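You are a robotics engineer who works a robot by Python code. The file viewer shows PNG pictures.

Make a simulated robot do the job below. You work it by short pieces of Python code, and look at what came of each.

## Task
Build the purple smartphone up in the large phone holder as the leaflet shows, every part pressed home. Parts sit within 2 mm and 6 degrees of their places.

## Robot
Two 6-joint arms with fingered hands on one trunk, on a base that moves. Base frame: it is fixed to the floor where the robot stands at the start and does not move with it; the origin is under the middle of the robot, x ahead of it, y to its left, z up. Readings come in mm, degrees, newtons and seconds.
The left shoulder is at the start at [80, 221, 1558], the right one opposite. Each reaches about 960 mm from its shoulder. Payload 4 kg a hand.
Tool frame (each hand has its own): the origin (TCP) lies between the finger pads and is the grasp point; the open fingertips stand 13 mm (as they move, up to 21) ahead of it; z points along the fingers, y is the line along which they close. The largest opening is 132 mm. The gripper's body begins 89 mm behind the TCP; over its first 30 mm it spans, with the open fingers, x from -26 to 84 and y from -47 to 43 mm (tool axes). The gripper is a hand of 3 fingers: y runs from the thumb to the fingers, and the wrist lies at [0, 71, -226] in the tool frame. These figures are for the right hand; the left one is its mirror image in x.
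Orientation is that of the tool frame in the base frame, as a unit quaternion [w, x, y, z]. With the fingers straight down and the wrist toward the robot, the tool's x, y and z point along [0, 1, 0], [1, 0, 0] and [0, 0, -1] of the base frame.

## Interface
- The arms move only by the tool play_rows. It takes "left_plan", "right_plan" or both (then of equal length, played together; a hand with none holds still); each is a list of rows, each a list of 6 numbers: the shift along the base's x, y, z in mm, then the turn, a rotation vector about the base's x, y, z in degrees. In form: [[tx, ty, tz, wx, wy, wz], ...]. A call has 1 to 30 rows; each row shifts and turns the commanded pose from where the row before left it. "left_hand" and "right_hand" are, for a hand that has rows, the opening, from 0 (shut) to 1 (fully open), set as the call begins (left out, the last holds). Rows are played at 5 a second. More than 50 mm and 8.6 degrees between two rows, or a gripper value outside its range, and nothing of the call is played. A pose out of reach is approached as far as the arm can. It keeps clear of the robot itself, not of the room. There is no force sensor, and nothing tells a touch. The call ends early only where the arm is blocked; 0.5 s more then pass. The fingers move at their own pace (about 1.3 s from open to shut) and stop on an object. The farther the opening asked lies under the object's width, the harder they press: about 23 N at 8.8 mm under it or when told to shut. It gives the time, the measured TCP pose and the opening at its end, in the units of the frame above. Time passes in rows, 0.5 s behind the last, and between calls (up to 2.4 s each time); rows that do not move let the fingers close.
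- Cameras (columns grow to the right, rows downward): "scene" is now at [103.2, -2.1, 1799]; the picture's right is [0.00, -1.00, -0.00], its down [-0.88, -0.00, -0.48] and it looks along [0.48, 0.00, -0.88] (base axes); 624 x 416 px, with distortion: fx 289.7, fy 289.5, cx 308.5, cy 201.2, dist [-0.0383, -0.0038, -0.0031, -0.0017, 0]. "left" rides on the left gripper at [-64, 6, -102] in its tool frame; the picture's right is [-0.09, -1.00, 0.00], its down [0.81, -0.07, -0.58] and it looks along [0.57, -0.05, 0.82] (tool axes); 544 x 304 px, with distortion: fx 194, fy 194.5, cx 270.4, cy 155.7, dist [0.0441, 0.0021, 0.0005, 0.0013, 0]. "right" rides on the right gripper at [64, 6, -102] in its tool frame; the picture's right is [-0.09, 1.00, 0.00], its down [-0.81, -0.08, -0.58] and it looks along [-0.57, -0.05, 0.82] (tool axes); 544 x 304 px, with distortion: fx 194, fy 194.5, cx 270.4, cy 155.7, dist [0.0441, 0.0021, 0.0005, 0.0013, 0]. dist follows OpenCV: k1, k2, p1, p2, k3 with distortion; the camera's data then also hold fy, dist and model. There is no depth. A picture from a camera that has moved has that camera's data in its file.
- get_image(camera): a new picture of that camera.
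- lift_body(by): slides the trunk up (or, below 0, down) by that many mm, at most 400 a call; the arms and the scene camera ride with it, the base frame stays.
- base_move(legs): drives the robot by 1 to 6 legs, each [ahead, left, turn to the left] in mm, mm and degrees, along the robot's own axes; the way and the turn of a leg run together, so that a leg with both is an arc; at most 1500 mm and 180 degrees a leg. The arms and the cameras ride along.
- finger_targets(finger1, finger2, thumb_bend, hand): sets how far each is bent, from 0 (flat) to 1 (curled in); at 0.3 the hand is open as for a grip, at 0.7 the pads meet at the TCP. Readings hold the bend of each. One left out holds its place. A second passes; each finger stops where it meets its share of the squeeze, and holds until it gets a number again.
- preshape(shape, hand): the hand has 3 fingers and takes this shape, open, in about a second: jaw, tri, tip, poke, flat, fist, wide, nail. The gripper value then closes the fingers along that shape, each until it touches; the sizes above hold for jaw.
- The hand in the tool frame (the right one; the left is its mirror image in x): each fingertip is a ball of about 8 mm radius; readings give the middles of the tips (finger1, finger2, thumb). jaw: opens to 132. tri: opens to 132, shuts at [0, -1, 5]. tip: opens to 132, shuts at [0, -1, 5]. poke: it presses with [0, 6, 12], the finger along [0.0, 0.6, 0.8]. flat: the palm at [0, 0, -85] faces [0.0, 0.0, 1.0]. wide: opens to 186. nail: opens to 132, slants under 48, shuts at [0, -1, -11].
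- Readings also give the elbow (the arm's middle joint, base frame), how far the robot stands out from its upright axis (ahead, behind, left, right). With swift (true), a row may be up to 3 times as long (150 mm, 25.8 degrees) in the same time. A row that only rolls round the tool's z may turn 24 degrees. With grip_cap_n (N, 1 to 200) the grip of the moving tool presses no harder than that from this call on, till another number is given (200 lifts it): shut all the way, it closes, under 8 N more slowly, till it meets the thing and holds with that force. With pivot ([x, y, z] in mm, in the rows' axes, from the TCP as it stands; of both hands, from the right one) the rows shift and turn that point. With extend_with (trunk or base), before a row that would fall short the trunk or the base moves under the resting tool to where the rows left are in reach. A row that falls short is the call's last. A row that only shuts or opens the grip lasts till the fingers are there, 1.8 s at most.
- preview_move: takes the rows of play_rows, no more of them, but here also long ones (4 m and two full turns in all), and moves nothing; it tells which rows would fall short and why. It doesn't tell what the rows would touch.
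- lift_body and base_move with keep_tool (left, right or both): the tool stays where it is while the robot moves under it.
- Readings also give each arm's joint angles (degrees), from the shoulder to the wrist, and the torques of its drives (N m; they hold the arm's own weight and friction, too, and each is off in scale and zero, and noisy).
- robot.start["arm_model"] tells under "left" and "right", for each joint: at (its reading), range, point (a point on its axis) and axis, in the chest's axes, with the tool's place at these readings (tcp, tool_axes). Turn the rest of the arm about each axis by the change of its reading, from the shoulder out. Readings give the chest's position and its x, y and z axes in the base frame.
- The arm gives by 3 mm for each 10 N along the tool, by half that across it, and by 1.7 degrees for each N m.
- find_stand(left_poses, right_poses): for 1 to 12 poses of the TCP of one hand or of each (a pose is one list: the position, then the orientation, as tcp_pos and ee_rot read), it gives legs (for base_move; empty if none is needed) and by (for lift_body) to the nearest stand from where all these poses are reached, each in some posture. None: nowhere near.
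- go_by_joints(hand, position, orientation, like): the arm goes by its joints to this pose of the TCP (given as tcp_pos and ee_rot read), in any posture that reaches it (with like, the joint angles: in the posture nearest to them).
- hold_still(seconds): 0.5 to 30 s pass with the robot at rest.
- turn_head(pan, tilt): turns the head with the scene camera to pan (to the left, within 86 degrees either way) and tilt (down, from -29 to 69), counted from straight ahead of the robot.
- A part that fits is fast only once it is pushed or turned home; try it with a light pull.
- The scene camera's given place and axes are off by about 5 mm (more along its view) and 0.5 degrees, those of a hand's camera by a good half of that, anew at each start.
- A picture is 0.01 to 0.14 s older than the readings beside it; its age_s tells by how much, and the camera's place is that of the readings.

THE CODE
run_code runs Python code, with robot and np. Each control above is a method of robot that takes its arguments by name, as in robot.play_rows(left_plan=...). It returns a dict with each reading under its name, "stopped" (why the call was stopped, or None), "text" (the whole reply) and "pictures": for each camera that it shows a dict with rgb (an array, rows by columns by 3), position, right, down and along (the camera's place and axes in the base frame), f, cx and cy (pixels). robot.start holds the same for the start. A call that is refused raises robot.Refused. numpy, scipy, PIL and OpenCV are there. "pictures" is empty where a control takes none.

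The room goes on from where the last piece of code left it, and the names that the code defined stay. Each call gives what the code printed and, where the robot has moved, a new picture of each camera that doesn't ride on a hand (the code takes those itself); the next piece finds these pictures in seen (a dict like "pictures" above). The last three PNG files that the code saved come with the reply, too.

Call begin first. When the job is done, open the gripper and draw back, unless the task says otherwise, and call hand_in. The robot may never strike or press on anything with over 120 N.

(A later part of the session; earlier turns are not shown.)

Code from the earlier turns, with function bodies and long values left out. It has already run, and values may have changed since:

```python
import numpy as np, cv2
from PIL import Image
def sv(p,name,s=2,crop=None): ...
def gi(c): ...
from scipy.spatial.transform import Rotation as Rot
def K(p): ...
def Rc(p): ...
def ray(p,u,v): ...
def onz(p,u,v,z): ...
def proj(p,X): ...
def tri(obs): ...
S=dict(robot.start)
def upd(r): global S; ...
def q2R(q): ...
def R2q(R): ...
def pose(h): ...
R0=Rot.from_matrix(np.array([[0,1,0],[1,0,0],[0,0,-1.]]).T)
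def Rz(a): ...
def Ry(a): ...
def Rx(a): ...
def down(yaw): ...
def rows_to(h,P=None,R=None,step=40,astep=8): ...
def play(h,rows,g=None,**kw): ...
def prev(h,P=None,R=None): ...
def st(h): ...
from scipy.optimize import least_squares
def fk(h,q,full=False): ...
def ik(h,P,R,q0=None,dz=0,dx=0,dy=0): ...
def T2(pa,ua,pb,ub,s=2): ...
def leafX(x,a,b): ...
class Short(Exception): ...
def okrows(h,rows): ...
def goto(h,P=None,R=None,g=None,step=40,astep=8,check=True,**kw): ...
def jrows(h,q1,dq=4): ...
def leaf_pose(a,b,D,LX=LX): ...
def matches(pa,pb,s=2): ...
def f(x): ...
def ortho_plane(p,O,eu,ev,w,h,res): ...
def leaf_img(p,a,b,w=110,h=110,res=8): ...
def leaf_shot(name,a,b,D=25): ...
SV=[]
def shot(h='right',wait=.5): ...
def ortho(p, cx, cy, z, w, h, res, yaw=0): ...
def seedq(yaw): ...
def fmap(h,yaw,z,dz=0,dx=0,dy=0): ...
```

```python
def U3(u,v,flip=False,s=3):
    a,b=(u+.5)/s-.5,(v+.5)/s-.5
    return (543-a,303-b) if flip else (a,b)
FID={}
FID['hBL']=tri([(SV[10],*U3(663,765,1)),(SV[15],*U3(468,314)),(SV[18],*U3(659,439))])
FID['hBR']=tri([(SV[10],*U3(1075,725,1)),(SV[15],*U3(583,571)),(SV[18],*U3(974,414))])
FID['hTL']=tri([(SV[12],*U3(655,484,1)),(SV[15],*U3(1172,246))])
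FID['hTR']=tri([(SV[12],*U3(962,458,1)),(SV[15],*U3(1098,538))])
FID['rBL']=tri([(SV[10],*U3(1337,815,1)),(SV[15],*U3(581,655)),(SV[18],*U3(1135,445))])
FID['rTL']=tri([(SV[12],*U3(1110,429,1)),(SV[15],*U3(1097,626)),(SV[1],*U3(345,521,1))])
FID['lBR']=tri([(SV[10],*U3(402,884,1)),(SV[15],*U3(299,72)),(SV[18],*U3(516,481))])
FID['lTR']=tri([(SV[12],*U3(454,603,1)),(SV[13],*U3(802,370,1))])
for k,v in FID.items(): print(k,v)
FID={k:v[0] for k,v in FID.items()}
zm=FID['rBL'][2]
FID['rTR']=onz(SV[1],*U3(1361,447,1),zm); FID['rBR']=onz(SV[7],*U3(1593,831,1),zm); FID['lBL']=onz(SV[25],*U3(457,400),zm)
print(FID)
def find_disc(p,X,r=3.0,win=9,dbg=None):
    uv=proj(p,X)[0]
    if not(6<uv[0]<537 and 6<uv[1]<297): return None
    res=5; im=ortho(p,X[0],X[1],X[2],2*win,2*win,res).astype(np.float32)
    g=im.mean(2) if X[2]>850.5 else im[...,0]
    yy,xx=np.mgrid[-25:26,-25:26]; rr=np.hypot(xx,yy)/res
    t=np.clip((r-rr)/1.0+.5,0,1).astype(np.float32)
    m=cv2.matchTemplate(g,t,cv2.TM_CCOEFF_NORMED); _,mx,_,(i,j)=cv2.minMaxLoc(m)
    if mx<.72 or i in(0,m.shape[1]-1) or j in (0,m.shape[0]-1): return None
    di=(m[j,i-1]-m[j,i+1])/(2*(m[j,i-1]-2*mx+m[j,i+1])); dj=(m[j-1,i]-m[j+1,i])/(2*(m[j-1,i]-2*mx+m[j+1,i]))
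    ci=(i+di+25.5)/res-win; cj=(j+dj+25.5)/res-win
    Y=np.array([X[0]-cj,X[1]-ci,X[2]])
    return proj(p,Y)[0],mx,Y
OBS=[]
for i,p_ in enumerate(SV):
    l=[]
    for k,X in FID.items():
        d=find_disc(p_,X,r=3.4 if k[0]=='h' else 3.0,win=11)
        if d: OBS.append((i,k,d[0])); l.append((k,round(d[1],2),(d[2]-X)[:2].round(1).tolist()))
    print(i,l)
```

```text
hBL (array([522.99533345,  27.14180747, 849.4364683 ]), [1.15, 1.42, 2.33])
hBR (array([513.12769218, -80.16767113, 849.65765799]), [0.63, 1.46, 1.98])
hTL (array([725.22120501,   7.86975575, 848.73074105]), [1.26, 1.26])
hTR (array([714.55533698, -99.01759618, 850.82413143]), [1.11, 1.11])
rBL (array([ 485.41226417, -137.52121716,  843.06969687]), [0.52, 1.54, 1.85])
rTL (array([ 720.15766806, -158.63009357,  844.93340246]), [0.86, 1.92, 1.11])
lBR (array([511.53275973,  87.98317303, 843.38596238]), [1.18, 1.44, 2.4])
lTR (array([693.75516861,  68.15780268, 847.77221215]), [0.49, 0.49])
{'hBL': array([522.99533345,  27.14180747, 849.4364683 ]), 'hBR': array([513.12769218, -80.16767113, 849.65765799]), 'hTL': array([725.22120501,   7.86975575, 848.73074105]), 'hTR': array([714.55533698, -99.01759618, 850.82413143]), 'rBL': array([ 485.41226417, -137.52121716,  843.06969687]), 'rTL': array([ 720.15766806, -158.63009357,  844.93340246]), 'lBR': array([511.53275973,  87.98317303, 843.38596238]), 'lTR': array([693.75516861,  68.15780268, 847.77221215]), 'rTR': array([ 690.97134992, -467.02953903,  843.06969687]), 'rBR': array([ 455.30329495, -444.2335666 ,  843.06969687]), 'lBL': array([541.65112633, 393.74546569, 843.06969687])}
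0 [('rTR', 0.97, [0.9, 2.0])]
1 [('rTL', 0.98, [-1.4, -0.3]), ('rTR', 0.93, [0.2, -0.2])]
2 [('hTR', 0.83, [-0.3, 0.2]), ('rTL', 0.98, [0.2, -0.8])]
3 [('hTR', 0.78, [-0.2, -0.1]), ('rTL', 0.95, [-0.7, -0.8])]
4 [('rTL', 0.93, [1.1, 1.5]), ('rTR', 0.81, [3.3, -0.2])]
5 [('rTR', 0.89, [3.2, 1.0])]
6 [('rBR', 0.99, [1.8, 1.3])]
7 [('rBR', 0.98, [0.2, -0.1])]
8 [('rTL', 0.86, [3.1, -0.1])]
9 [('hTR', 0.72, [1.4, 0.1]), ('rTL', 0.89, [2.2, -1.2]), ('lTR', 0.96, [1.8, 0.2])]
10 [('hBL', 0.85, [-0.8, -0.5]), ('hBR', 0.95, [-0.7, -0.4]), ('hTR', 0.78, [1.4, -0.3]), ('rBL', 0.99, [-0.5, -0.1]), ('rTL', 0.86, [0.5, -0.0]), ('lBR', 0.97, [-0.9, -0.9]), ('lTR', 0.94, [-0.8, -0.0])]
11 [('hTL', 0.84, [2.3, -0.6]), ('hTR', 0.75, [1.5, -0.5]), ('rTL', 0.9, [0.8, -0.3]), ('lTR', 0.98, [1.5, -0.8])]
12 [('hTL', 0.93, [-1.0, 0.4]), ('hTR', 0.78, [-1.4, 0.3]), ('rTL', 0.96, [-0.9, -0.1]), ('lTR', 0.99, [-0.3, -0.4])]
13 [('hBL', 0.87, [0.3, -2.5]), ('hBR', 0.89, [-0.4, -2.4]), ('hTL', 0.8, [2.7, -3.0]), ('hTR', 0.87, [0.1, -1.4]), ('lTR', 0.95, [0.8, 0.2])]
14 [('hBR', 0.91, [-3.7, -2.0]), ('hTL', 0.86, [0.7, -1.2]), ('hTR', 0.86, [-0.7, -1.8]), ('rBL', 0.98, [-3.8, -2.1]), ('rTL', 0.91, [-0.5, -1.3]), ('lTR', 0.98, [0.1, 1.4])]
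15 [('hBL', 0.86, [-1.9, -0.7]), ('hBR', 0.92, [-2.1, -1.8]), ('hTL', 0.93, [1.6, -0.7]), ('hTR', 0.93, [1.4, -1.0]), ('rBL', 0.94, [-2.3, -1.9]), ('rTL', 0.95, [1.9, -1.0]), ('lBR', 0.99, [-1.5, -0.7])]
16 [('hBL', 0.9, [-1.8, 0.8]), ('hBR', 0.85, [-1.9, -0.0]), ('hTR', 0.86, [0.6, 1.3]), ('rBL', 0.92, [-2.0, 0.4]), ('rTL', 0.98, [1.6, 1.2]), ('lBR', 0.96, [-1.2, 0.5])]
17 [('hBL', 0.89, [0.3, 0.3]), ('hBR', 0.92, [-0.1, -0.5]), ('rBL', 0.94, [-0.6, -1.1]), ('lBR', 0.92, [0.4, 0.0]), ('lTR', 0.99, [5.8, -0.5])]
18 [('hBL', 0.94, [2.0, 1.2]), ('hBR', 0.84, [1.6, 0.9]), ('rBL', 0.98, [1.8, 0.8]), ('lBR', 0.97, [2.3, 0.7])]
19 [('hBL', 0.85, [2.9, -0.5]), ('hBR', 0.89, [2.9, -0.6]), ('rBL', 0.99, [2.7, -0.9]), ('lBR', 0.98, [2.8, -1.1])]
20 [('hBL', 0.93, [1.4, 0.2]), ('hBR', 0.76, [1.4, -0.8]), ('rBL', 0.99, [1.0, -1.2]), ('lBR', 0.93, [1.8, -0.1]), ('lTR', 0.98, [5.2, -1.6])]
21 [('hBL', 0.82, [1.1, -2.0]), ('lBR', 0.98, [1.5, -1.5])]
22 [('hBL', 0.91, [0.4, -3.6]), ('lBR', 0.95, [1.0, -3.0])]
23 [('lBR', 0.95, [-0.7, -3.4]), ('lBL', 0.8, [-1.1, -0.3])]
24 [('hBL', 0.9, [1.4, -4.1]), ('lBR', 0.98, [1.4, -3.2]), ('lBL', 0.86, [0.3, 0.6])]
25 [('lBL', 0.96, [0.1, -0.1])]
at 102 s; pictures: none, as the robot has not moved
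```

```python
M=[(p_['R'].inv().apply(p_['position']-p_['tcp']),(p_['R'].inv()*Rot.from_matrix(Rc(p_).T))) for p_ in SV]
t0=np.mean([m[0] for m in M],0); Rm0=Rot.concatenate([m[1] for m in M]).mean()
print(t0,np.std([m[0] for m in M],0),Rm0.as_matrix().T, np.std([np.degrees((m[1]*Rm0.inv()).as_rotvec()) for m in M],0))
for p_ in SV:
    p_['pos0']=np.array(p_['position'],float); p_['Rc0']=Rot.from_matrix(Rc(p_).T)
    p_['Rt']=p_['Rc0']*Rm0.inv(); p_['Pt']=p_['pos0']-p_['Rt'].apply(t0)
def setcam(p,he,d=np.zeros(6),intr=None):
    # he: mount correction in tool frame (mm, deg); d: tool pose correction in base frame about the TCP
    q=dict(p); Rt=Rot.from_rotvec(np.radians(d[3:]))*p['Rt']; Pt=p['Pt']+d[:3]
    Rcam=(Rt*Rot.from_rotvec(np.radians(he[3:6]))*Rm0).as_matrix()
    q['position']=Pt+Rt.apply(t0+he[:3]); q['right'],q['down'],q['along']=Rcam.T
    q['Pc']=Pt; q['Rcor']=Rt
    if len(he)>6:
        q['f']=194.0*(1+he[6]/100); q['fy']=194.5*(1+he[6]/100); q['cx']=270.4+he[7]; q['cy']=155.7+he[8]
    return q
names=list(FID); 
def ba(sp,sr,free_intr=False):
    nv=len(SV)
    def f(x):
        he=x[:9]; X=x[9:9+3*len(names)].reshape(-1,3); D=x[9+3*len(names):].reshape(-1,6)
        cams=[setcam(SV[i],he,D[i]) for i in range(nv)]
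        r=[(proj(cams[i],X[names.index(k)])[0]-uv)/.2 for i,k,uv in OBS]
        return np.concatenate(r+[(D/np.r_[[sp]*3,[sr]*3]).ravel(),he[:6]/[3,3,3,.4,.4,.4],he[6:]/([1,2,2] if free_intr else [.001]*3)])
    x0=np.r_[np.zeros(9),np.array([FID[k] for k in names]).ravel(),np.zeros(6*nv)]
    s=least_squares(f,x0,loss='soft_l1',f_scale=2,max_nfev=30)
    x=s.x; D=x[9+3*len(names):].reshape(-1,6)
    print('cost',s.cost,'he',x[:9].round(2),'pixrms',np.std(s.fun[:2*len(OBS)])*.2,'Dstd',D.std(0).round(2))
    return x[:9],x[9:9+3*len(names)].reshape(-1,3),D
he,X,D=ba(.7,.2); print(dict(zip(names,X.round(1).tolist()))); print(D.round(2))
he2,X2,D2=ba(.7,.2,True); print(dict(zip(names,X2.round(1).tolist())))
```

```text
[  63.94755852    5.92391892 -101.64689398] [0.93994165 1.13647366 0.7230137 ] [[-9.27835716e-02  9.95686285e-01 -1.75061830e-04]
 [-8.14465581e-01 -7.59975552e-02 -5.75213168e-01]
 [-5.72745167e-01 -5.32277503e-02  8.18003533e-01]] [0.08300806 0.06922982 0.07296418]
cost 38.07416133940485 he [-2.17  1.12  0.41  0.12  0.08  0.05  0.   -0.   -0.  ] pixrms 0.08603474964602928 Dstd [0.64 0.4  0.43 0.05 0.07 0.08]
{'hBL': [524.2, 26.0, 852.1], 'hBR': [514.3, -79.8, 852.4], 'hTL': [725.3, 7.3, 851.6], 'hTR': [715.1, -98.6, 852.1], 'rBL': [487.0, -136.2, 845.8], 'rTL': [721.6, -158.5, 845.4], 'lBR': [512.8, 85.9, 845.5], 'lTR': [697.8, 68.8, 845.0], 'rTR': [692.1, -462.6, 846.5], 'rBR': [458.6, -440.8, 846.0], 'lBL': [541.0, 390.9, 844.9]}
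[[-0.02 -0.24  0.14 -0.03 -0.   -0.01]
 [ 0.72  0.17  0.59  0.09 -0.08 -0.06]
 [-0.33  0.45  0.28  0.09  0.02  0.03]
 [ 0.    0.34  0.78  0.04 -0.11  0.13]
 [-0.1  -0.29 -0.17 -0.03  0.03 -0.09]
 [ 0.05  0.32 -0.14  0.04  0.01  0.05]
 [-0.52  0.05  0.01  0.    0.04 -0.05]
 [ 0.52 -0.05 -0.01 -0.   -0.04  0.11]
 [-0.29  0.09 -0.43 -0.02  0.13  0.04]
 [-0.03 -0.38 -0.71 -0.07  0.13  0.02]
 [ 0.45 -0.81  0.64  0.04  0.19 -0.05]
 [-1.27 -0.11  0.48 -0.03  0.   -0.  ]
 [ 0.87 -0.85  0.21  0.05 -0.1  -0.09]
 [-1.4  -0.05  0.33 -0.01 -0.09  0.23]
 [ 1.24  0.09 -0.89 -0.01 -0.04  0.08]
 [ 0.27  0.57 -0.55  0.04  0.04 -0.04]
 [ 1.3  -0.13  0.24 -0.04 -0.02 -0.02]
 [-0.37  0.22 -0.24  0.05 -0.06 -0.11]
 [-0.3  -0.56  0.28 -0.07  0.09  0.01]
 [-0.65  0.71  0.45  0.09  0.02 -0.12]
 [-0.23  0.18 -0.76  0.05  0.06 -0.02]
 [ 0.01 -0.06 -0.19  0.03 -0.    0.05]
 [-0.48  0.84 -0.08  0.1   0.04 -0.14]
 [ 0.8  -0.08  0.11  0.08 -0.07  0.02]
 [-0.05 -0.18 -0.33 -0.01 -0.02  0.02]
 [-0.05 -0.25 -0.16 -0.05  0.    0.02]]
cost 37.683556105887305 he [-1.94  1.04  0.42  0.12  0.08  0.06  0.1  -0.12 -0.11] pixrms 0.08518161537844483 Dstd [0.64 0.4  0.43 0.05 0.07 0.08]
{'hBL': [524.2, 26.0, 852.0], 'hBR': [514.2, -79.9, 852.2], 'hTL': [725.3, 7.2, 851.6], 'hTR': [715.0, -98.6, 852.0], 'rBL': [486.8, -136.4, 845.6], 'rTL': [721.5, -158.5, 845.3], 'lBR': [512.7, 86.0, 845.3], 'lTR': [697.9, 68.8, 844.9], 'rTR': [692.1, -462.5, 846.4], 'rBR': [458.5, -440.7, 846.0], 'lBL': [541.1, 390.8, 844.9]}
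at 102 s; pictures: none, as the robot has not moved
```

```python
HE=he[:6].copy(); FID={k:X[i] for i,k in enumerate(names)}
for i in range(len(SV)): SV[i]=setcam(SV[i],HE,D[i])
def prep(p):
    p['pos0']=np.array(p['position'],float); p['Rc0']=Rot.from_matrix(Rc(p).T)
    p['Rt']=p['Rc0']*Rm0.inv(); p['Pt']=p['pos0']-p['Rt'].apply(t0)
    return setcam(p,HE)
def loc(p,verbose=True,skip=(),sp=.7,sr=.12):
    ob=[]
    for k,X in FID.items():
        if k in skip: continue
        d=find_disc(p,X,r=3.4 if k[0]=='h' else 3.0,win=9)
        if d: ob.append((k,d[0]))
    def f(d):
        c=setcam(p,HE,d)
        return np.concatenate([(proj(c,FID[k])[0]-uv)/.15 for k,uv in ob]+[d/np.r_[[sp]*3,[sr]*3]])
    s=least_squares(f,np.zeros(6),loss='soft_l1',f_scale=2)
    c=setcam(p,HE,s.x); c['nfid']=len(ob)
    if verbose: print('loc',[k for k,_ in ob],'res',(np.abs(s.fun[:-6]).max()*.15).round(2) if ob else None,'d',s.x.round(2))
    return c
def look(wait=.5,verbose=True,**k): return loc(prep(shot('right',wait)),verbose,**k)
def rv(R): return np.degrees((R*R0.inv()).as_rotvec())
def yawtilt(R):
    m=R.as_matrix(); yaw=np.degrees(np.arctan2(m[1,1],m[0,1])); e=np.degrees((R*down(yaw).inv()).as_rotvec()); return np.array([yaw,e[0],e[1]])
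goto('right',[560,100,925],down(-95)); goto('right',[570,-30,915],down(-95))
for d in ([0,0,0],[0,0,0],[2,0,0],[2,0,0],[-2,0,0],[-2,0,0],[0,1,0],[0,1,0],[0,-2,0],[0,0,-1],[0,0,1],[30,0,0],[-30,0,0]):
    r=play('right',[[*map(float,d),0,0,0]]); t1=np.array(r['right_tcp_pos'])
    c=look(verbose=False); print(d,'play',t1,'hold',c['tcp'],'cam',c['Pt'].round(1),'vis',c['Pc'].round(2),yawtilt(c['Rcor']).round(2),c['nfid'])
```

```text
[0, 0, 0] play [571.1 -30.  914.5] hold [571.1 -30.1 914.5] cam [570.7 -29.6 913.8] vis [570.58 -29.82 914.47] [-9.487e+01 -1.800e-01 -2.000e-02] 4
[0, 0, 0] play [571.2 -30.  914.5] hold [571.2 -30.1 914.5] cam [570.7 -29.6 913.8] vis [570.57 -29.87 914.49] [-9.491e+01 -1.500e-01 -4.000e-02] 4
[2, 0, 0] play [572.5 -28.7 915.4] hold [572.6 -28.7 915.5] cam [573.3 -30.  915.1] vis [572.52 -30.22 915.04] [-94.91  -0.1   -0.  ] 4
[2, 0, 0] play [574.1 -28.8 914. ] hold [573.9 -28.9 914.5] cam [574.4 -29.8 916. ] vis [574.3  -30.38 914.84] [-9.493e+01 -1.700e-01 -5.000e-02] 4
[-2, 0, 0] play [572.3 -30.1 915.4] hold [572.3 -30.  915.3] cam [572.8 -31.3 915.3] vis [572.05 -30.6  914.99] [-9.493e+01 -1.400e-01 -4.000e-02] 4
[-2, 0, 0] play [570.8 -29.6 913.9] hold [570.7 -29.6 913.8] cam [570.7 -30.6 913.4] vis [570.35 -30.6  914.22] [-9.486e+01 -1.800e-01  5.000e-02] 4
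[0, 1, 0] play [570.8 -30.3 914.4] hold [570.9 -30.2 914.6] cam [569.7 -29.4 914.7] vis [570.33 -29.91 914.79] [-9.494e+01 -1.500e-01 -1.000e-02] 4
[0, 1, 0] play [571.1 -25.3 915.5] hold [571.1 -25.1 915.4] cam [569.7 -27.3 915.3] vis [570.4  -27.87 915.12] [-9.488e+01 -1.400e-01  3.000e-02] 4
[0, -2, 0] play [570.9 -30.  914.1] hold [570.9 -30.1 914.4] cam [570.1 -31.2 914.9] vis [570.14 -30.37 914.84] [-95.02  -0.12  -0.  ] 4
[0, 0, -1] play [570.8 -30.2 913.8] hold [570.8 -30.3 913.8] cam [569.7 -31.  914.5] vis [570.2  -30.46 914.2 ] [-9.49e+01 -1.40e-01 -2.00e-02] 4
[0, 0, 1] play [570.8 -30.3 913.8] hold [570.8 -30.3 913.8] cam [569.7 -31.  914.5] vis [570.19 -30.45 914.24] [-9.489e+01 -1.300e-01 -2.000e-02] 4
[30, 0, 0] play [601.3 -29.  914.1] hold [601.1 -28.8 913.9] cam [601.5 -29.8 914. ] vis [599.94 -29.86 914.4 ] [-9.496e+01 -1.300e-01  4.000e-02] 4
[-30, 0, 0] play [572.2 -30.6 913.9] hold [570.9 -30.1 915.4] cam [570.2 -32.  914.3] vis [570.26 -30.96 914.12] [-9.492e+01 -1.400e-01  3.000e-02] 4
at 119 s; pictures: scene
```

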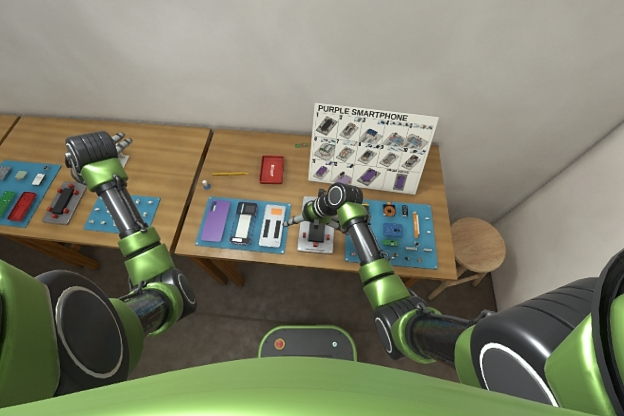

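```python
CM={'right':[np.array([570.3,-30.4,914.5]),Rx(-.14)*down(-94.92)]}
LOG=[]
def rows_cmd(h,P,R,step,astep):
    p0,r0=CM[h]
    d=np.zeros(3) if P is None else np.array(P,float)-p0
    w=np.zeros(3) if R is None else np.degrees((R*r0.inv()).as_rotvec())
    n=int(max(1,np.ceil(np.linalg.norm(d)/step-1e-6),np.ceil(np.linalg.norm(w)/astep-1e-6)))
    return [[float(x) for x in np.r_[d/n,w/n]]]*n
def playc(h,rows,g=None,**kw):
    r=None
    for i in range(0,len(rows),30):
        ch=rows[i:i+30]; a={h+'_plan':ch}
        if g is not None: a[h+'_hand']=float(g)
        r=upd(robot.play_rows(**a,**kw))
        for x in ch:
            CM[h][0]=CM[h][0]+np.array(x[:3]); CM[h][1]=Rot.from_rotvec(np.radians(x[3:]))*CM[h][1]
        e=pose(h)[0]-CM[h][0]; LOG.append((S['time'],CM[h][0].copy(),e,yawtilt(CM[h][1]),np.degrees((pose(h)[1]*CM[h][1].inv()).as_rotvec())))
        odd=[l for l in r['text'].split('\n') if ':' in l and l.split(':')[0] not in S and 'allow a turn' not in l]
        if odd: print(odd)
        if r.get('stopped') or 'out of reach' in r['text']:
            print('!! cut short; reading-cmd',e.round(1)); raise Short(r['text'])
    return r
def mv(P=None,R=None,g=None,step=35,astep=7,check=True,h='right',**kw):
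    if isinstance(R,(int,float)): R=down(R)
    if check:
        ok,t=okrows(h,rows_cmd(h,P,R,max(step,30),8))
        if not ok: raise Short(t)
    return playc(h,rows_cmd(h,P,R,step,astep),g,**kw)
def rel(d,**kw): return mv(CM['right'][0]+np.array(d,float),**kw)
def grip(g,n=1,h='right',**kw): return playc(h,[[0.]*6]*n,g,**kw)
def sc(h='right'):
    print('t',S['time'],'cmd',CM[h][0].round(1),yawtilt(CM[h][1]).round(1),'read-cmd',(pose(h)[0]-CM[h][0]).round(1),'gap',S[h+'_finger_gap'],'tips',S[h+'_fingertips'],'bend',S[h+'_bend'])
def prep(p,usecmd=True):
    p['pos0']=np.array(p['position'],float); p['Rc0']=Rot.from_matrix(Rc(p).T)
    Rt=p['Rc0']*Rm0.inv(); Pt=p['pos0']-Rt.apply(t0); p['Pcam']=Pt; p['Rcam']=Rt
    p['cmd']=CM['right'][0].copy(); p['cmdR']=CM['right'][1]
    if usecmd:
        Pt=.5*p['cmd']+.25*Pt+.25*p['tcp']; Rt=Rot.concatenate([Rt,Rt,p['cmdR']]).mean()
    p['Rt']=Rt; p['Pt']=Pt
    return setcam(p,HE)
mv([590,-30,940]); sc()
ims=[]
upd(robot.preshape(shape='nail',hand='right')); sc()
for g in (.6,.36,.25,.15,.08,0):
    grip(g); c=look(verbose=False); print(g,end=' '); sc(); ims.append(c)
sv(np.vstack([np.hstack([ims[i]['rgb'],ims[i+1]['rgb']]) for i in (0,2,4)]),'a.png',1.6)
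```

```text
t 119.6 cmd [590. -30. 940.] [-94.9  -0.1   0. ] read-cmd [ 0.8 -1.4 -1.6] gap 185.7 tips [[11.7, 101.7, -12.2], [-11.9, 102.4, -12.5], [-0.2, -102.3, -15.0]] bend [0.02, 0.02, 0.15]
t 120.5 cmd [590. -30. 940.] [-94.9  -0.1   0. ] read-cmd [ 0.5 -1.3 -1.3] gap 132.1 tips [[11.8, 75.7, 5.1], [-11.0, 75.1, 4.8], [-0.4, -75.6, 3.9]] bend [0.29, 0.29, 0.3]
0.6 t 122.5 cmd [590. -30. 940.] [-94.9  -0.1   0. ] read-cmd [ 0.4 -1.4 -1.3] gap 79.2 tips [[11.9, 47.0, 5.0], [-11.5, 47.4, 5.4], [-0.2, -48.4, 3.9]] bend [0.46, 0.46, 0.46]
0.36 t 124.6 cmd [590. -30. 940.] [-94.9  -0.1   0. ] read-cmd [ 0.4 -1.4 -1.3] gap 47.1 tips [[12.1, 32.4, -11.0], [-12.2, 32.5, -11.2], [0.2, -33.4, -12.0]] bend [0.59, 0.59, 0.48]
0.25 t 126.2 cmd [590. -30. 940.] [-94.9  -0.1   0. ] read-cmd [ 0.4 -1.4 -1.3] gap 32.7 tips [[11.8, 23.6, -10.5], [-12.6, 24.1, -10.8], [0.0, -24.6, -11.5]] bend [0.65, 0.65, 0.48]
0.15 t 128.0 cmd [590. -30. 940.] [-94.9  -0.1   0. ] read-cmd [ 0.4 -1.4 -1.3] gap 19.8 tips [[11.1, 18.4, -11.3], [-11.4, 18.2, -9.9], [0.5, -19.5, -11.0]] bend [0.69, 0.69, 0.49]
0.08 t 129.6 cmd [590. -30. 940.] [-94.9  -0.1   0. ] read-cmd [ 0.4 -1.4 -1.3] gap 11.1 tips [[12.1, 12.5, -11.0], [-11.9, 13.3, -11.5], [0.0, -13.7, -12.3]] bend [0.72, 0.72, 0.54]
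0 t 131.1 cmd [590. -30. 940.] [-94.9  -0.1   0. ] read-cmd [ 0.4 -1.4 -1.3] gap 0.1 tips [[11.7, 1.3, -12.5], [-11.9, 1.9, -13.5], [-0.3, -1.5, -15.5]] bend [0.78, 0.78, 0.63]
at 131 s; pictures: scene, a.png
```

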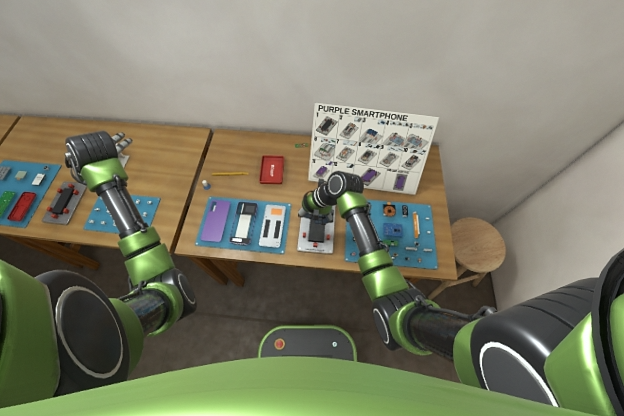

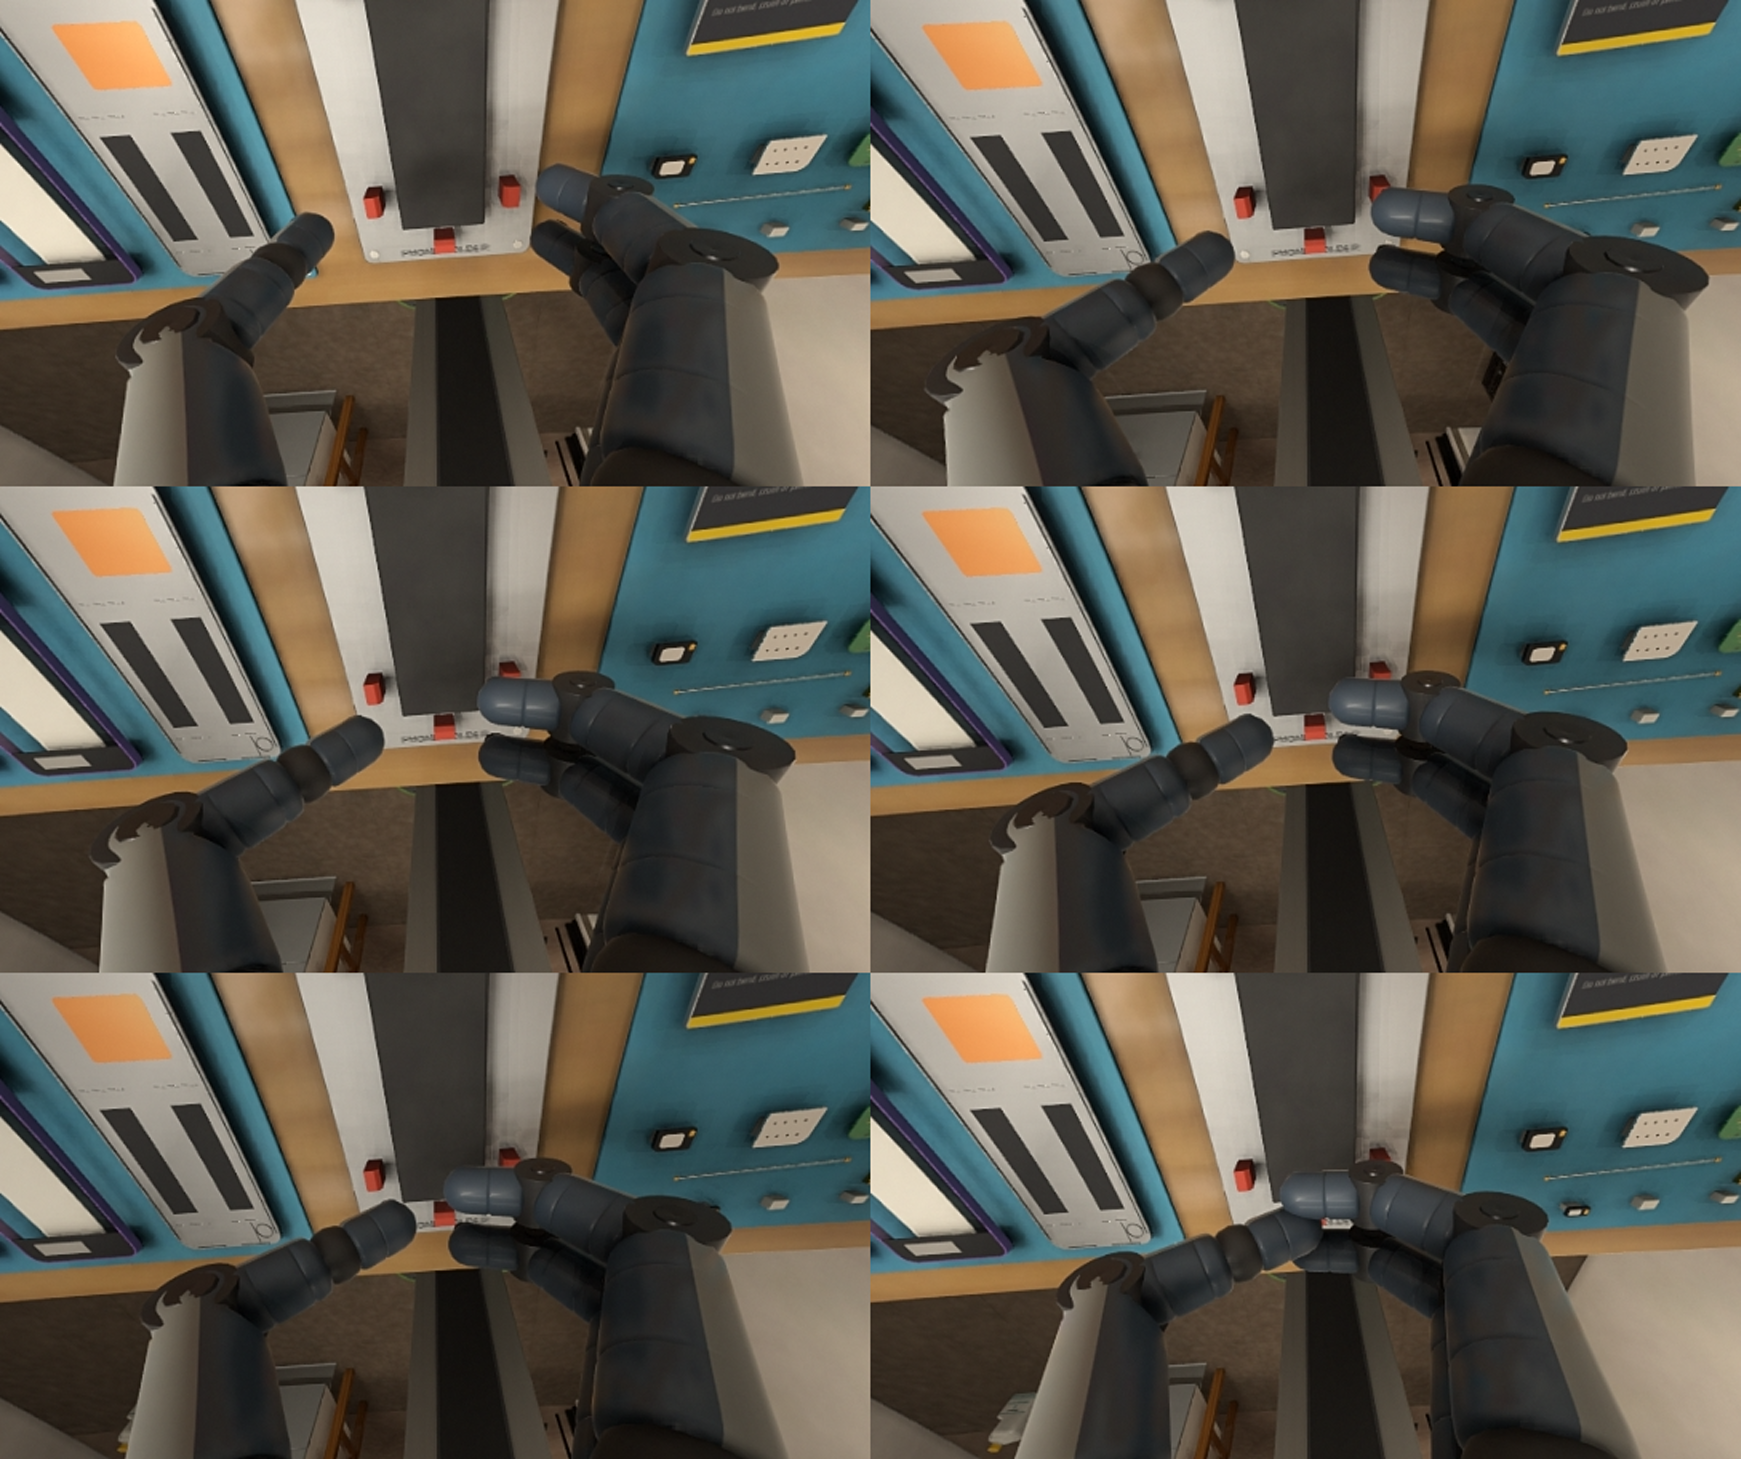

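```python
NAILIM=ims
ims=[]
for shp in('tip','tri','jaw'):
    upd(robot.preshape(shape=shp,hand='right'))
    for g in (.1,0):
        grip(g); c=look(verbose=False); print(shp,g,end=' '); sc(); ims.append(c)
upd(robot.preshape(shape='poke',hand='right')); c=look(verbose=False); sc(); ims.append(c)
sv(np.vstack([np.hstack([ims[i]['rgb'],ims[i+1]['rgb']]) for i in (0,2,4)]),'a.png',1.6)
sv(c,'b.png',2)
sv(np.hstack([NAILIM[3]['rgb'][90:220,190:370],NAILIM[4]['rgb'][90:220,190:370]]),'c.png',5)
```

```text
tip 0.1 t 137.5 cmd [590. -30. 940.] [-94.9  -0.1   0. ] read-cmd [ 0.4 -1.4 -1.3] gap 14.1 tips [[11.9, 13.3, 4.5], [-12.1, 14.5, 4.3], [-0.1, -14.9, 4.0]] bend [0.66, 0.66, 0.66]
tip 0 t 139.2 cmd [590. -30. 940.] [-94.9  -0.1   0. ] read-cmd [ 0.4 -1.4 -1.3] gap 0.1 tips [[13.0, 1.6, 3.7], [-11.8, 2.5, 3.4], [0.4, -1.1, 1.0]] bend [0.73, 0.73, 0.74]
tri 0.1 t 143.4 cmd [590. -30. 940.] [-94.9  -0.1   0. ] read-cmd [ 0.4 -1.4 -1.3] gap 13.6 tips [[11.7, 13.8, 5.0], [-12.9, 14.9, 4.8], [-0.5, -16.3, 4.4]] bend [0.66, 0.66, 0.66]
tri 0 t 145.2 cmd [590. -30. 940.] [-94.9  -0.1   0. ] read-cmd [ 0.4 -1.4 -1.3] gap 0.0 tips [[12.3, 2.9, 3.5], [-11.8, 2.2, 3.9], [0.1, -0.8, -0.1]] bend [0.73, 0.73, 0.72]
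jaw 0.1 t 149.4 cmd [590. -30. 940.] [-94.9  -0.1   0. ] read-cmd [ 0.4 -1.4 -1.3] gap 14.0 tips [[12.4, 13.4, 5.6], [-12.3, 13.7, 4.3], [-0.2, -15.0, 4.9]] bend [0.66, 0.67, 0.66]
jaw 0 t 151.2 cmd [590. -30. 940.] [-94.9  -0.1   0. ] read-cmd [ 0.4 -1.4 -1.3] gap 0.0 tips [[11.7, 2.5, 2.9], [-12.9, 2.8, 1.9], [-0.3, -1.0, 0.3]] bend [0.73, 0.73, 0.73]
t 153.3 cmd [590. -30. 940.] [-94.9  -0.1   0. ] read-cmd [ 0.4 -1.4 -1.3] gap 0.0 tips [[12.5, 14.1, -21.2], [-12.0, 14.5, -21.6], [0.0, 26.9, -13.8]] bend [0.75, 0.75, 0.75]
at 153 s; pictures: scene, a.png, b.png, c.png
```

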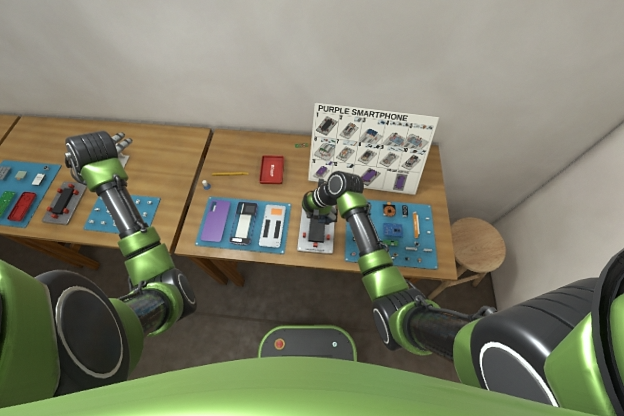

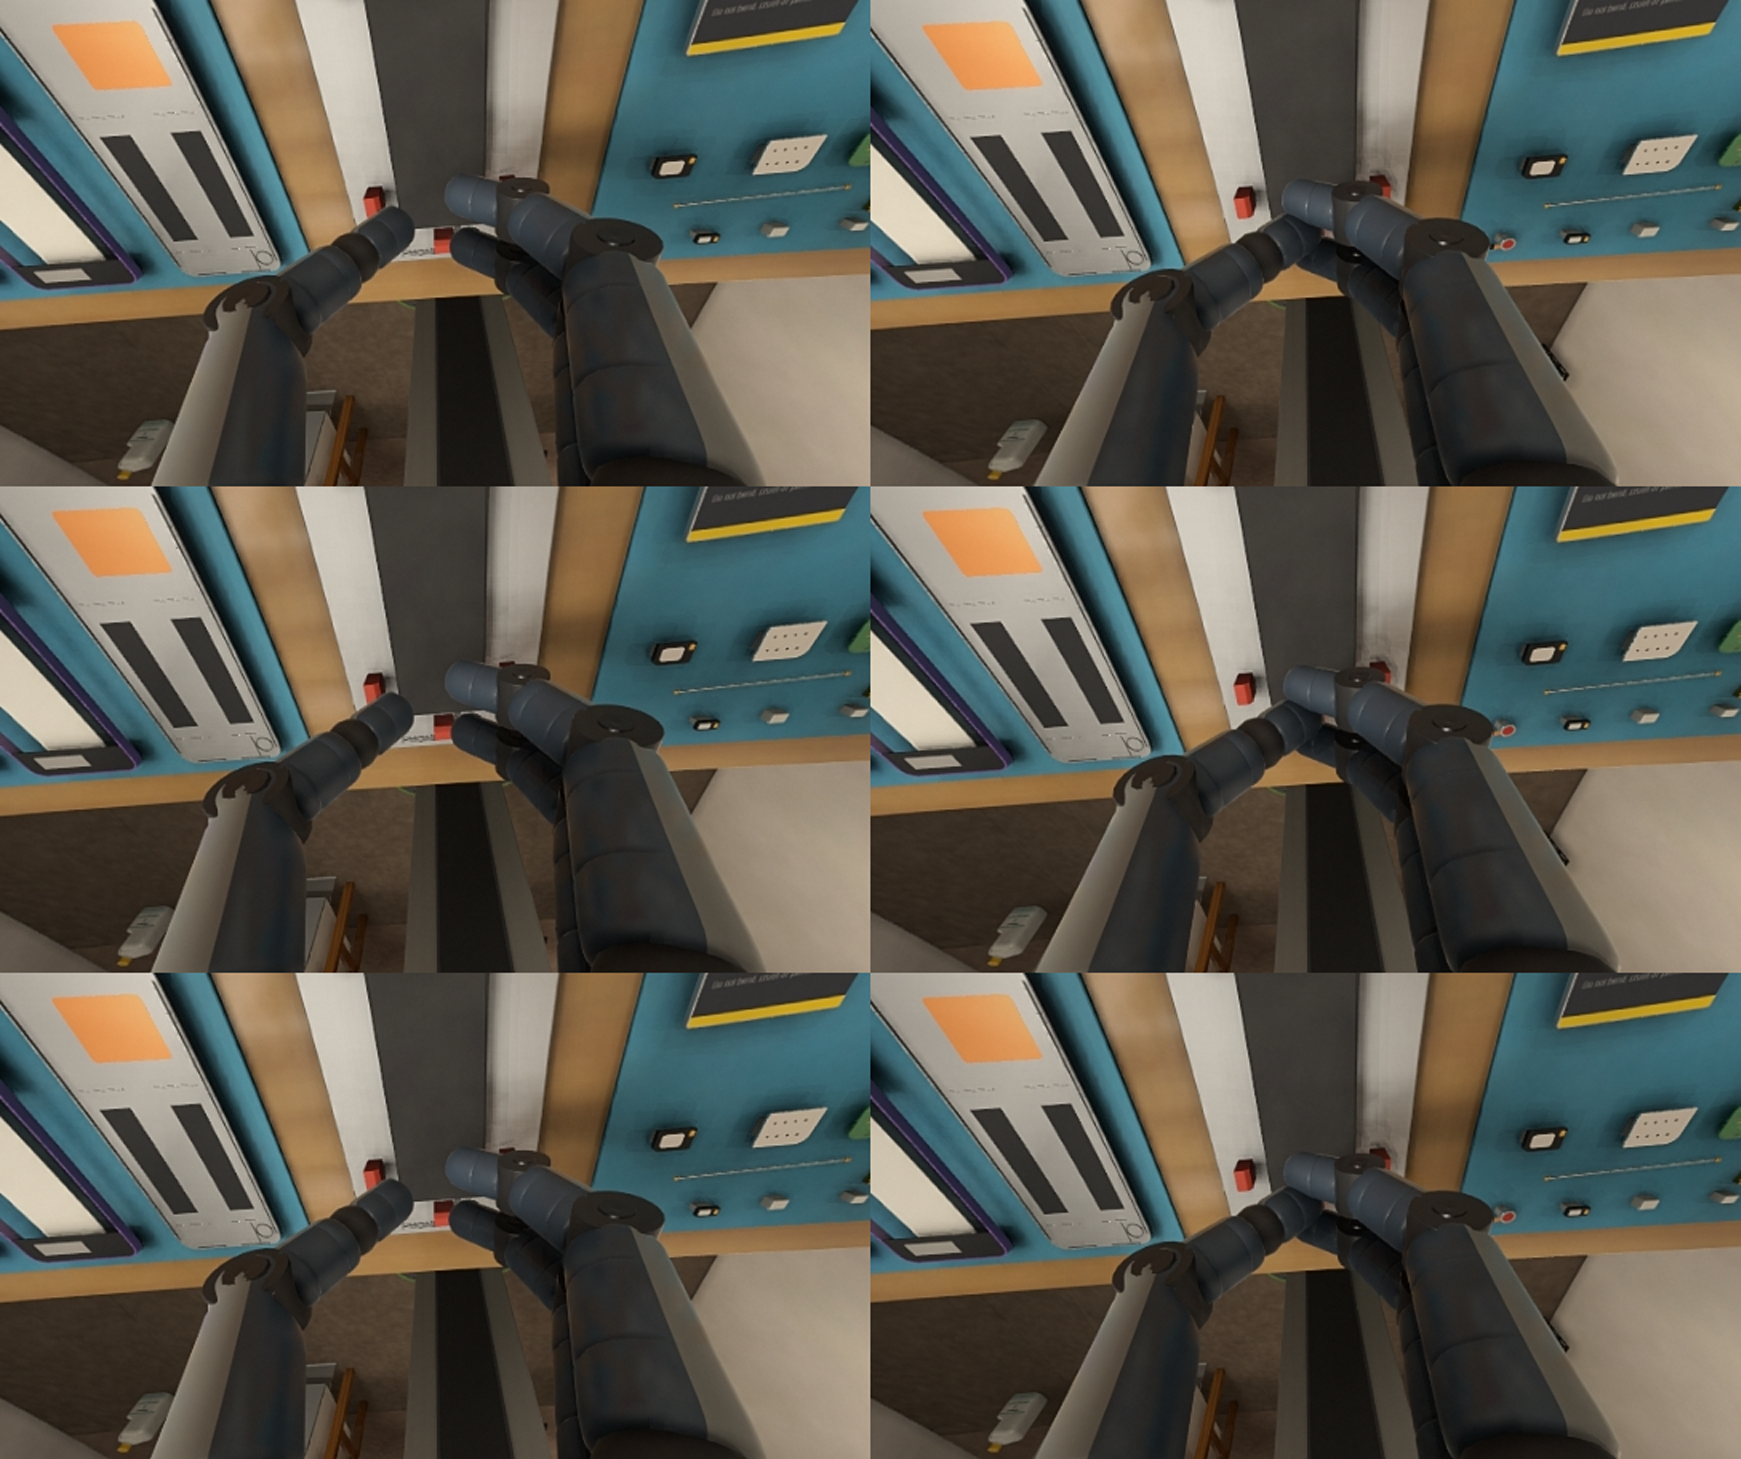

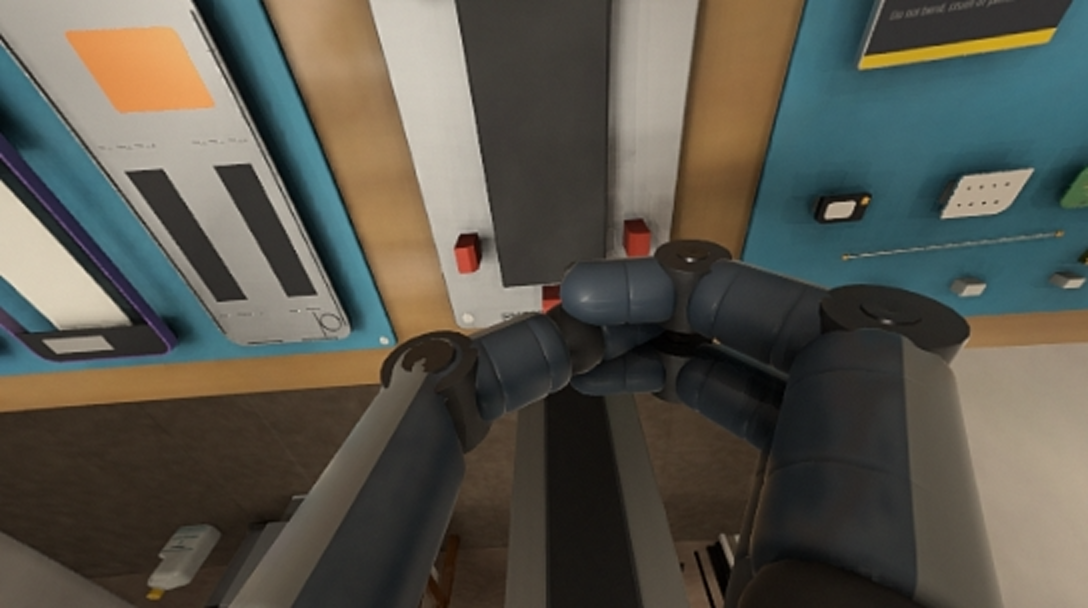

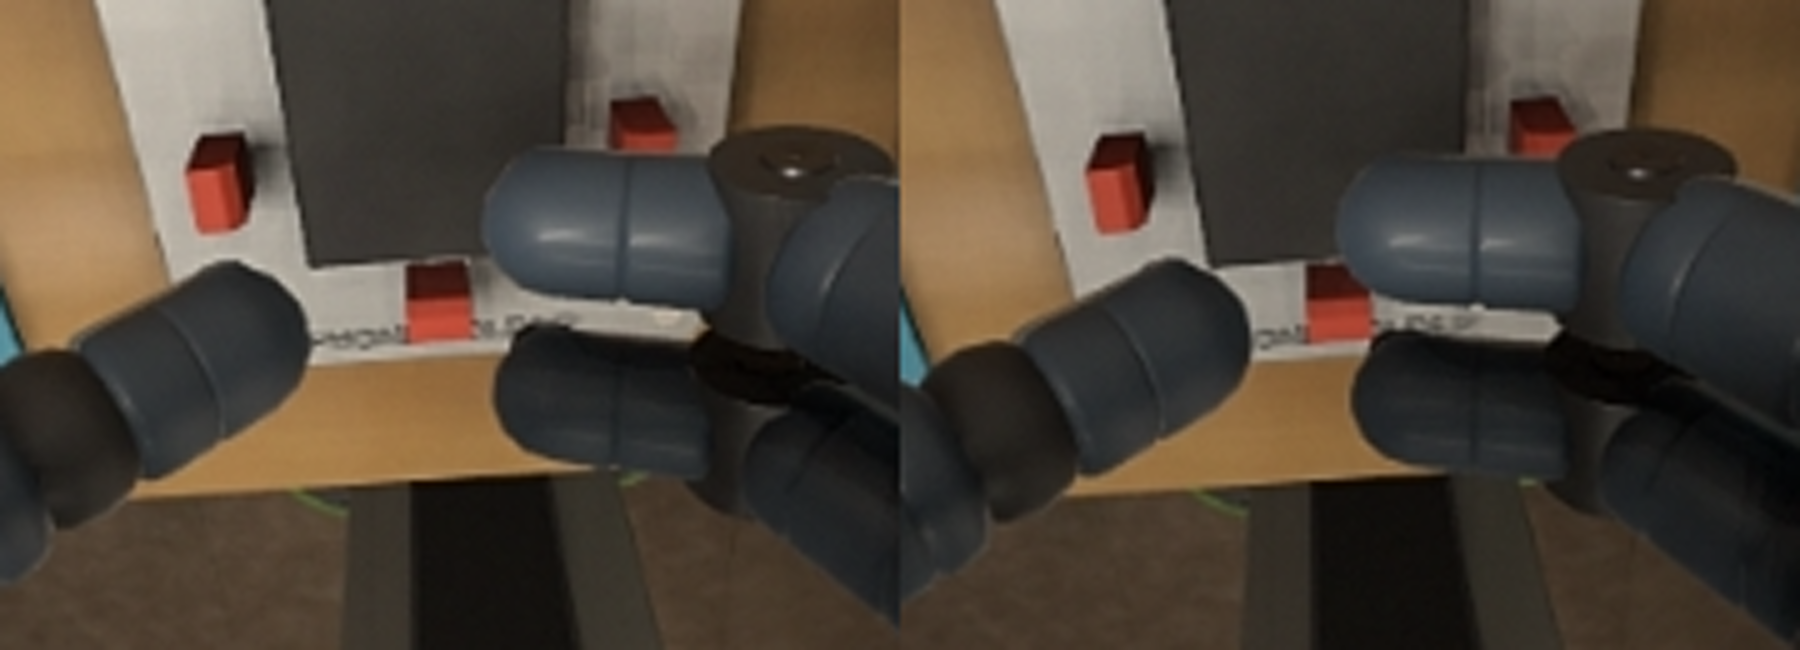

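```python
upd(robot.preshape(shape='wide',hand='right'))
cw=look(verbose=False)
# finger mask of the wide hand
fm=np.zeros((304,544),np.uint8)
cv2.fillPoly(fm,[np.array([[20,304],[20,240],[50,160],[80,150],[112,160],[125,220],[178,304]]),np.array([[365,304],[385,255],[436,150],[458,98],[500,96],[544,115],[544,304]])],1)
FMW=fm
HO=np.mean([FID[k] for k in('hBL','hBR','hTL','hTR')],0); HY=-5.36; print(HO)
EV=Rz(HY).apply([1,0,0]); EU=Rz(HY).apply([0,-1,0])
def H(u,v,z): return np.array([HO[0],HO[1],0])+u*EU+v*EV+np.array([0,0,z])
def Hi(X):
    d=np.array(X,float)-[HO[0],HO[1],0]; return np.array([d@EU,d@EV,d[2]])
def orthoM(p,cx,cy,z,w,h,res,yaw=HY,mask=None):
    im=ortho(p,cx,cy,z,w,h,res,yaw)
    q=dict(p); q['rgb']=((1-(FMW if mask is None else mask))*255).astype(np.uint8)
    m=ortho(q,cx,cy,z,w,h,res,yaw)>250
    return im,m
def sweep(views,cx,cy,w,h,zs,res=2,yaw=HY,maxd=260):
    out=[]
    vs=[p for p in views if np.linalg.norm(p['position']-[cx,cy,zs[0]])<maxd and orthoM(p,cx,cy,zs[0],w,h,1,yaw)[1].all() and orthoM(p,cx,cy,zs[-1],w,h,1,yaw)[1].all()]
    for z in zs:
        L=[]
        for p in vs:
            g=ortho(p,cx,cy,z,w,h,res,yaw).astype(np.float32); g=cv2.GaussianBlur(g,(0,0),.6*res)-cv2.GaussianBlur(g,(0,0),2.5*res); L.append(g/(g.std()+1e-6))
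        out.append(np.mean(np.mean(L,0)**2))
    out=np.array(out); i=out.argmax()
    return zs[i],len(vs),round(float(out[i]),2)
def grid(im,w,h,res,step=10,u0=0,v0=0,col=(255,255,0)):
    im=np.ascontiguousarray(im.copy())
    for u in np.arange(np.ceil((u0-w/2)/step)*step,u0+w/2,step):
        x=int(round((u-u0+w/2)*res-.5)); cv2.line(im,(x,0),(x,8),col,1); cv2.line(im,(x,im.shape[0]-8),(x,im.shape[0]),col,1); cv2.putText(im,'%g'%round(u,1),(x-10,20),0,.4,col,1)
        for v in np.arange(np.ceil((v0-h/2)/step)*step,v0+h/2,step):
            y=int(round((v0+h/2-v)*res-.5)); cv2.drawMarker(im,(x,y),col,cv2.MARKER_CROSS,4,1)
    for v in np.arange(np.ceil((v0-h/2)/step)*step,v0+h/2,step):
        y=int(round((v0+h/2-v)*res-.5)); cv2.line(im,(0,y),(8,y),col,1); cv2.putText(im,'%g'%round(v,1),(10,y+4),0,.4,col,1)
    return im
def oH(p,u,v,z,w,h,res,step=10):
    X=H(u,v,z); im=ortho(p,X[0],X[1],z,w,h,res,HY)
    return grid(im,w,h,res,step,u,v) if step else im
def fuse(views,u,v,z,w,h,res,step=10,pw=6):
    X=H(u,v,z); acc=0;ws=0
    uu,vv=np.meshgrid((np.arange(int(w*res))+.5)/res-w/2,h/2-(np.arange(int(h*res))+.5)/res)
    XX=X+uu[...,None]*EU+vv[...,None]*EV
    for p in views:
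        im,m=orthoM(p,X[0],X[1],z,w,h,res)
        dep=(XX-p['position'])@p['along']; dist=np.linalg.norm(XX-p['position'],axis=2)
        wt=m*(120/np.maximum(dist,1))**pw*((p['position'][2]-z)/dist)**2
        wt=wt*np.clip(cv2.distanceTransform(np.pad(m,1,constant_values=1).astype(np.uint8),cv2.DIST_L2,3)[1:-1,1:-1]/(10*res),0,1)
        acc=acc+im*wt[...,None]; ws=ws+wt
    im=(acc/(ws[...,None]+1e-12)).astype(np.uint8)
    return grid(im,w,h,res,step,u,v) if step else im
Image.fromarray(fuse(SV,270,-10,855,350,270,4.5,20,pw=14)).save('a.png')
Image.fromarray(fuse(SV,-130,0,858,660,260,2.6,20,pw=14)).save('b.png')
```

```text
[619.73263301 -36.30660555 852.0567655 ]
at 155 s; pictures: scene, a.png, b.png
```

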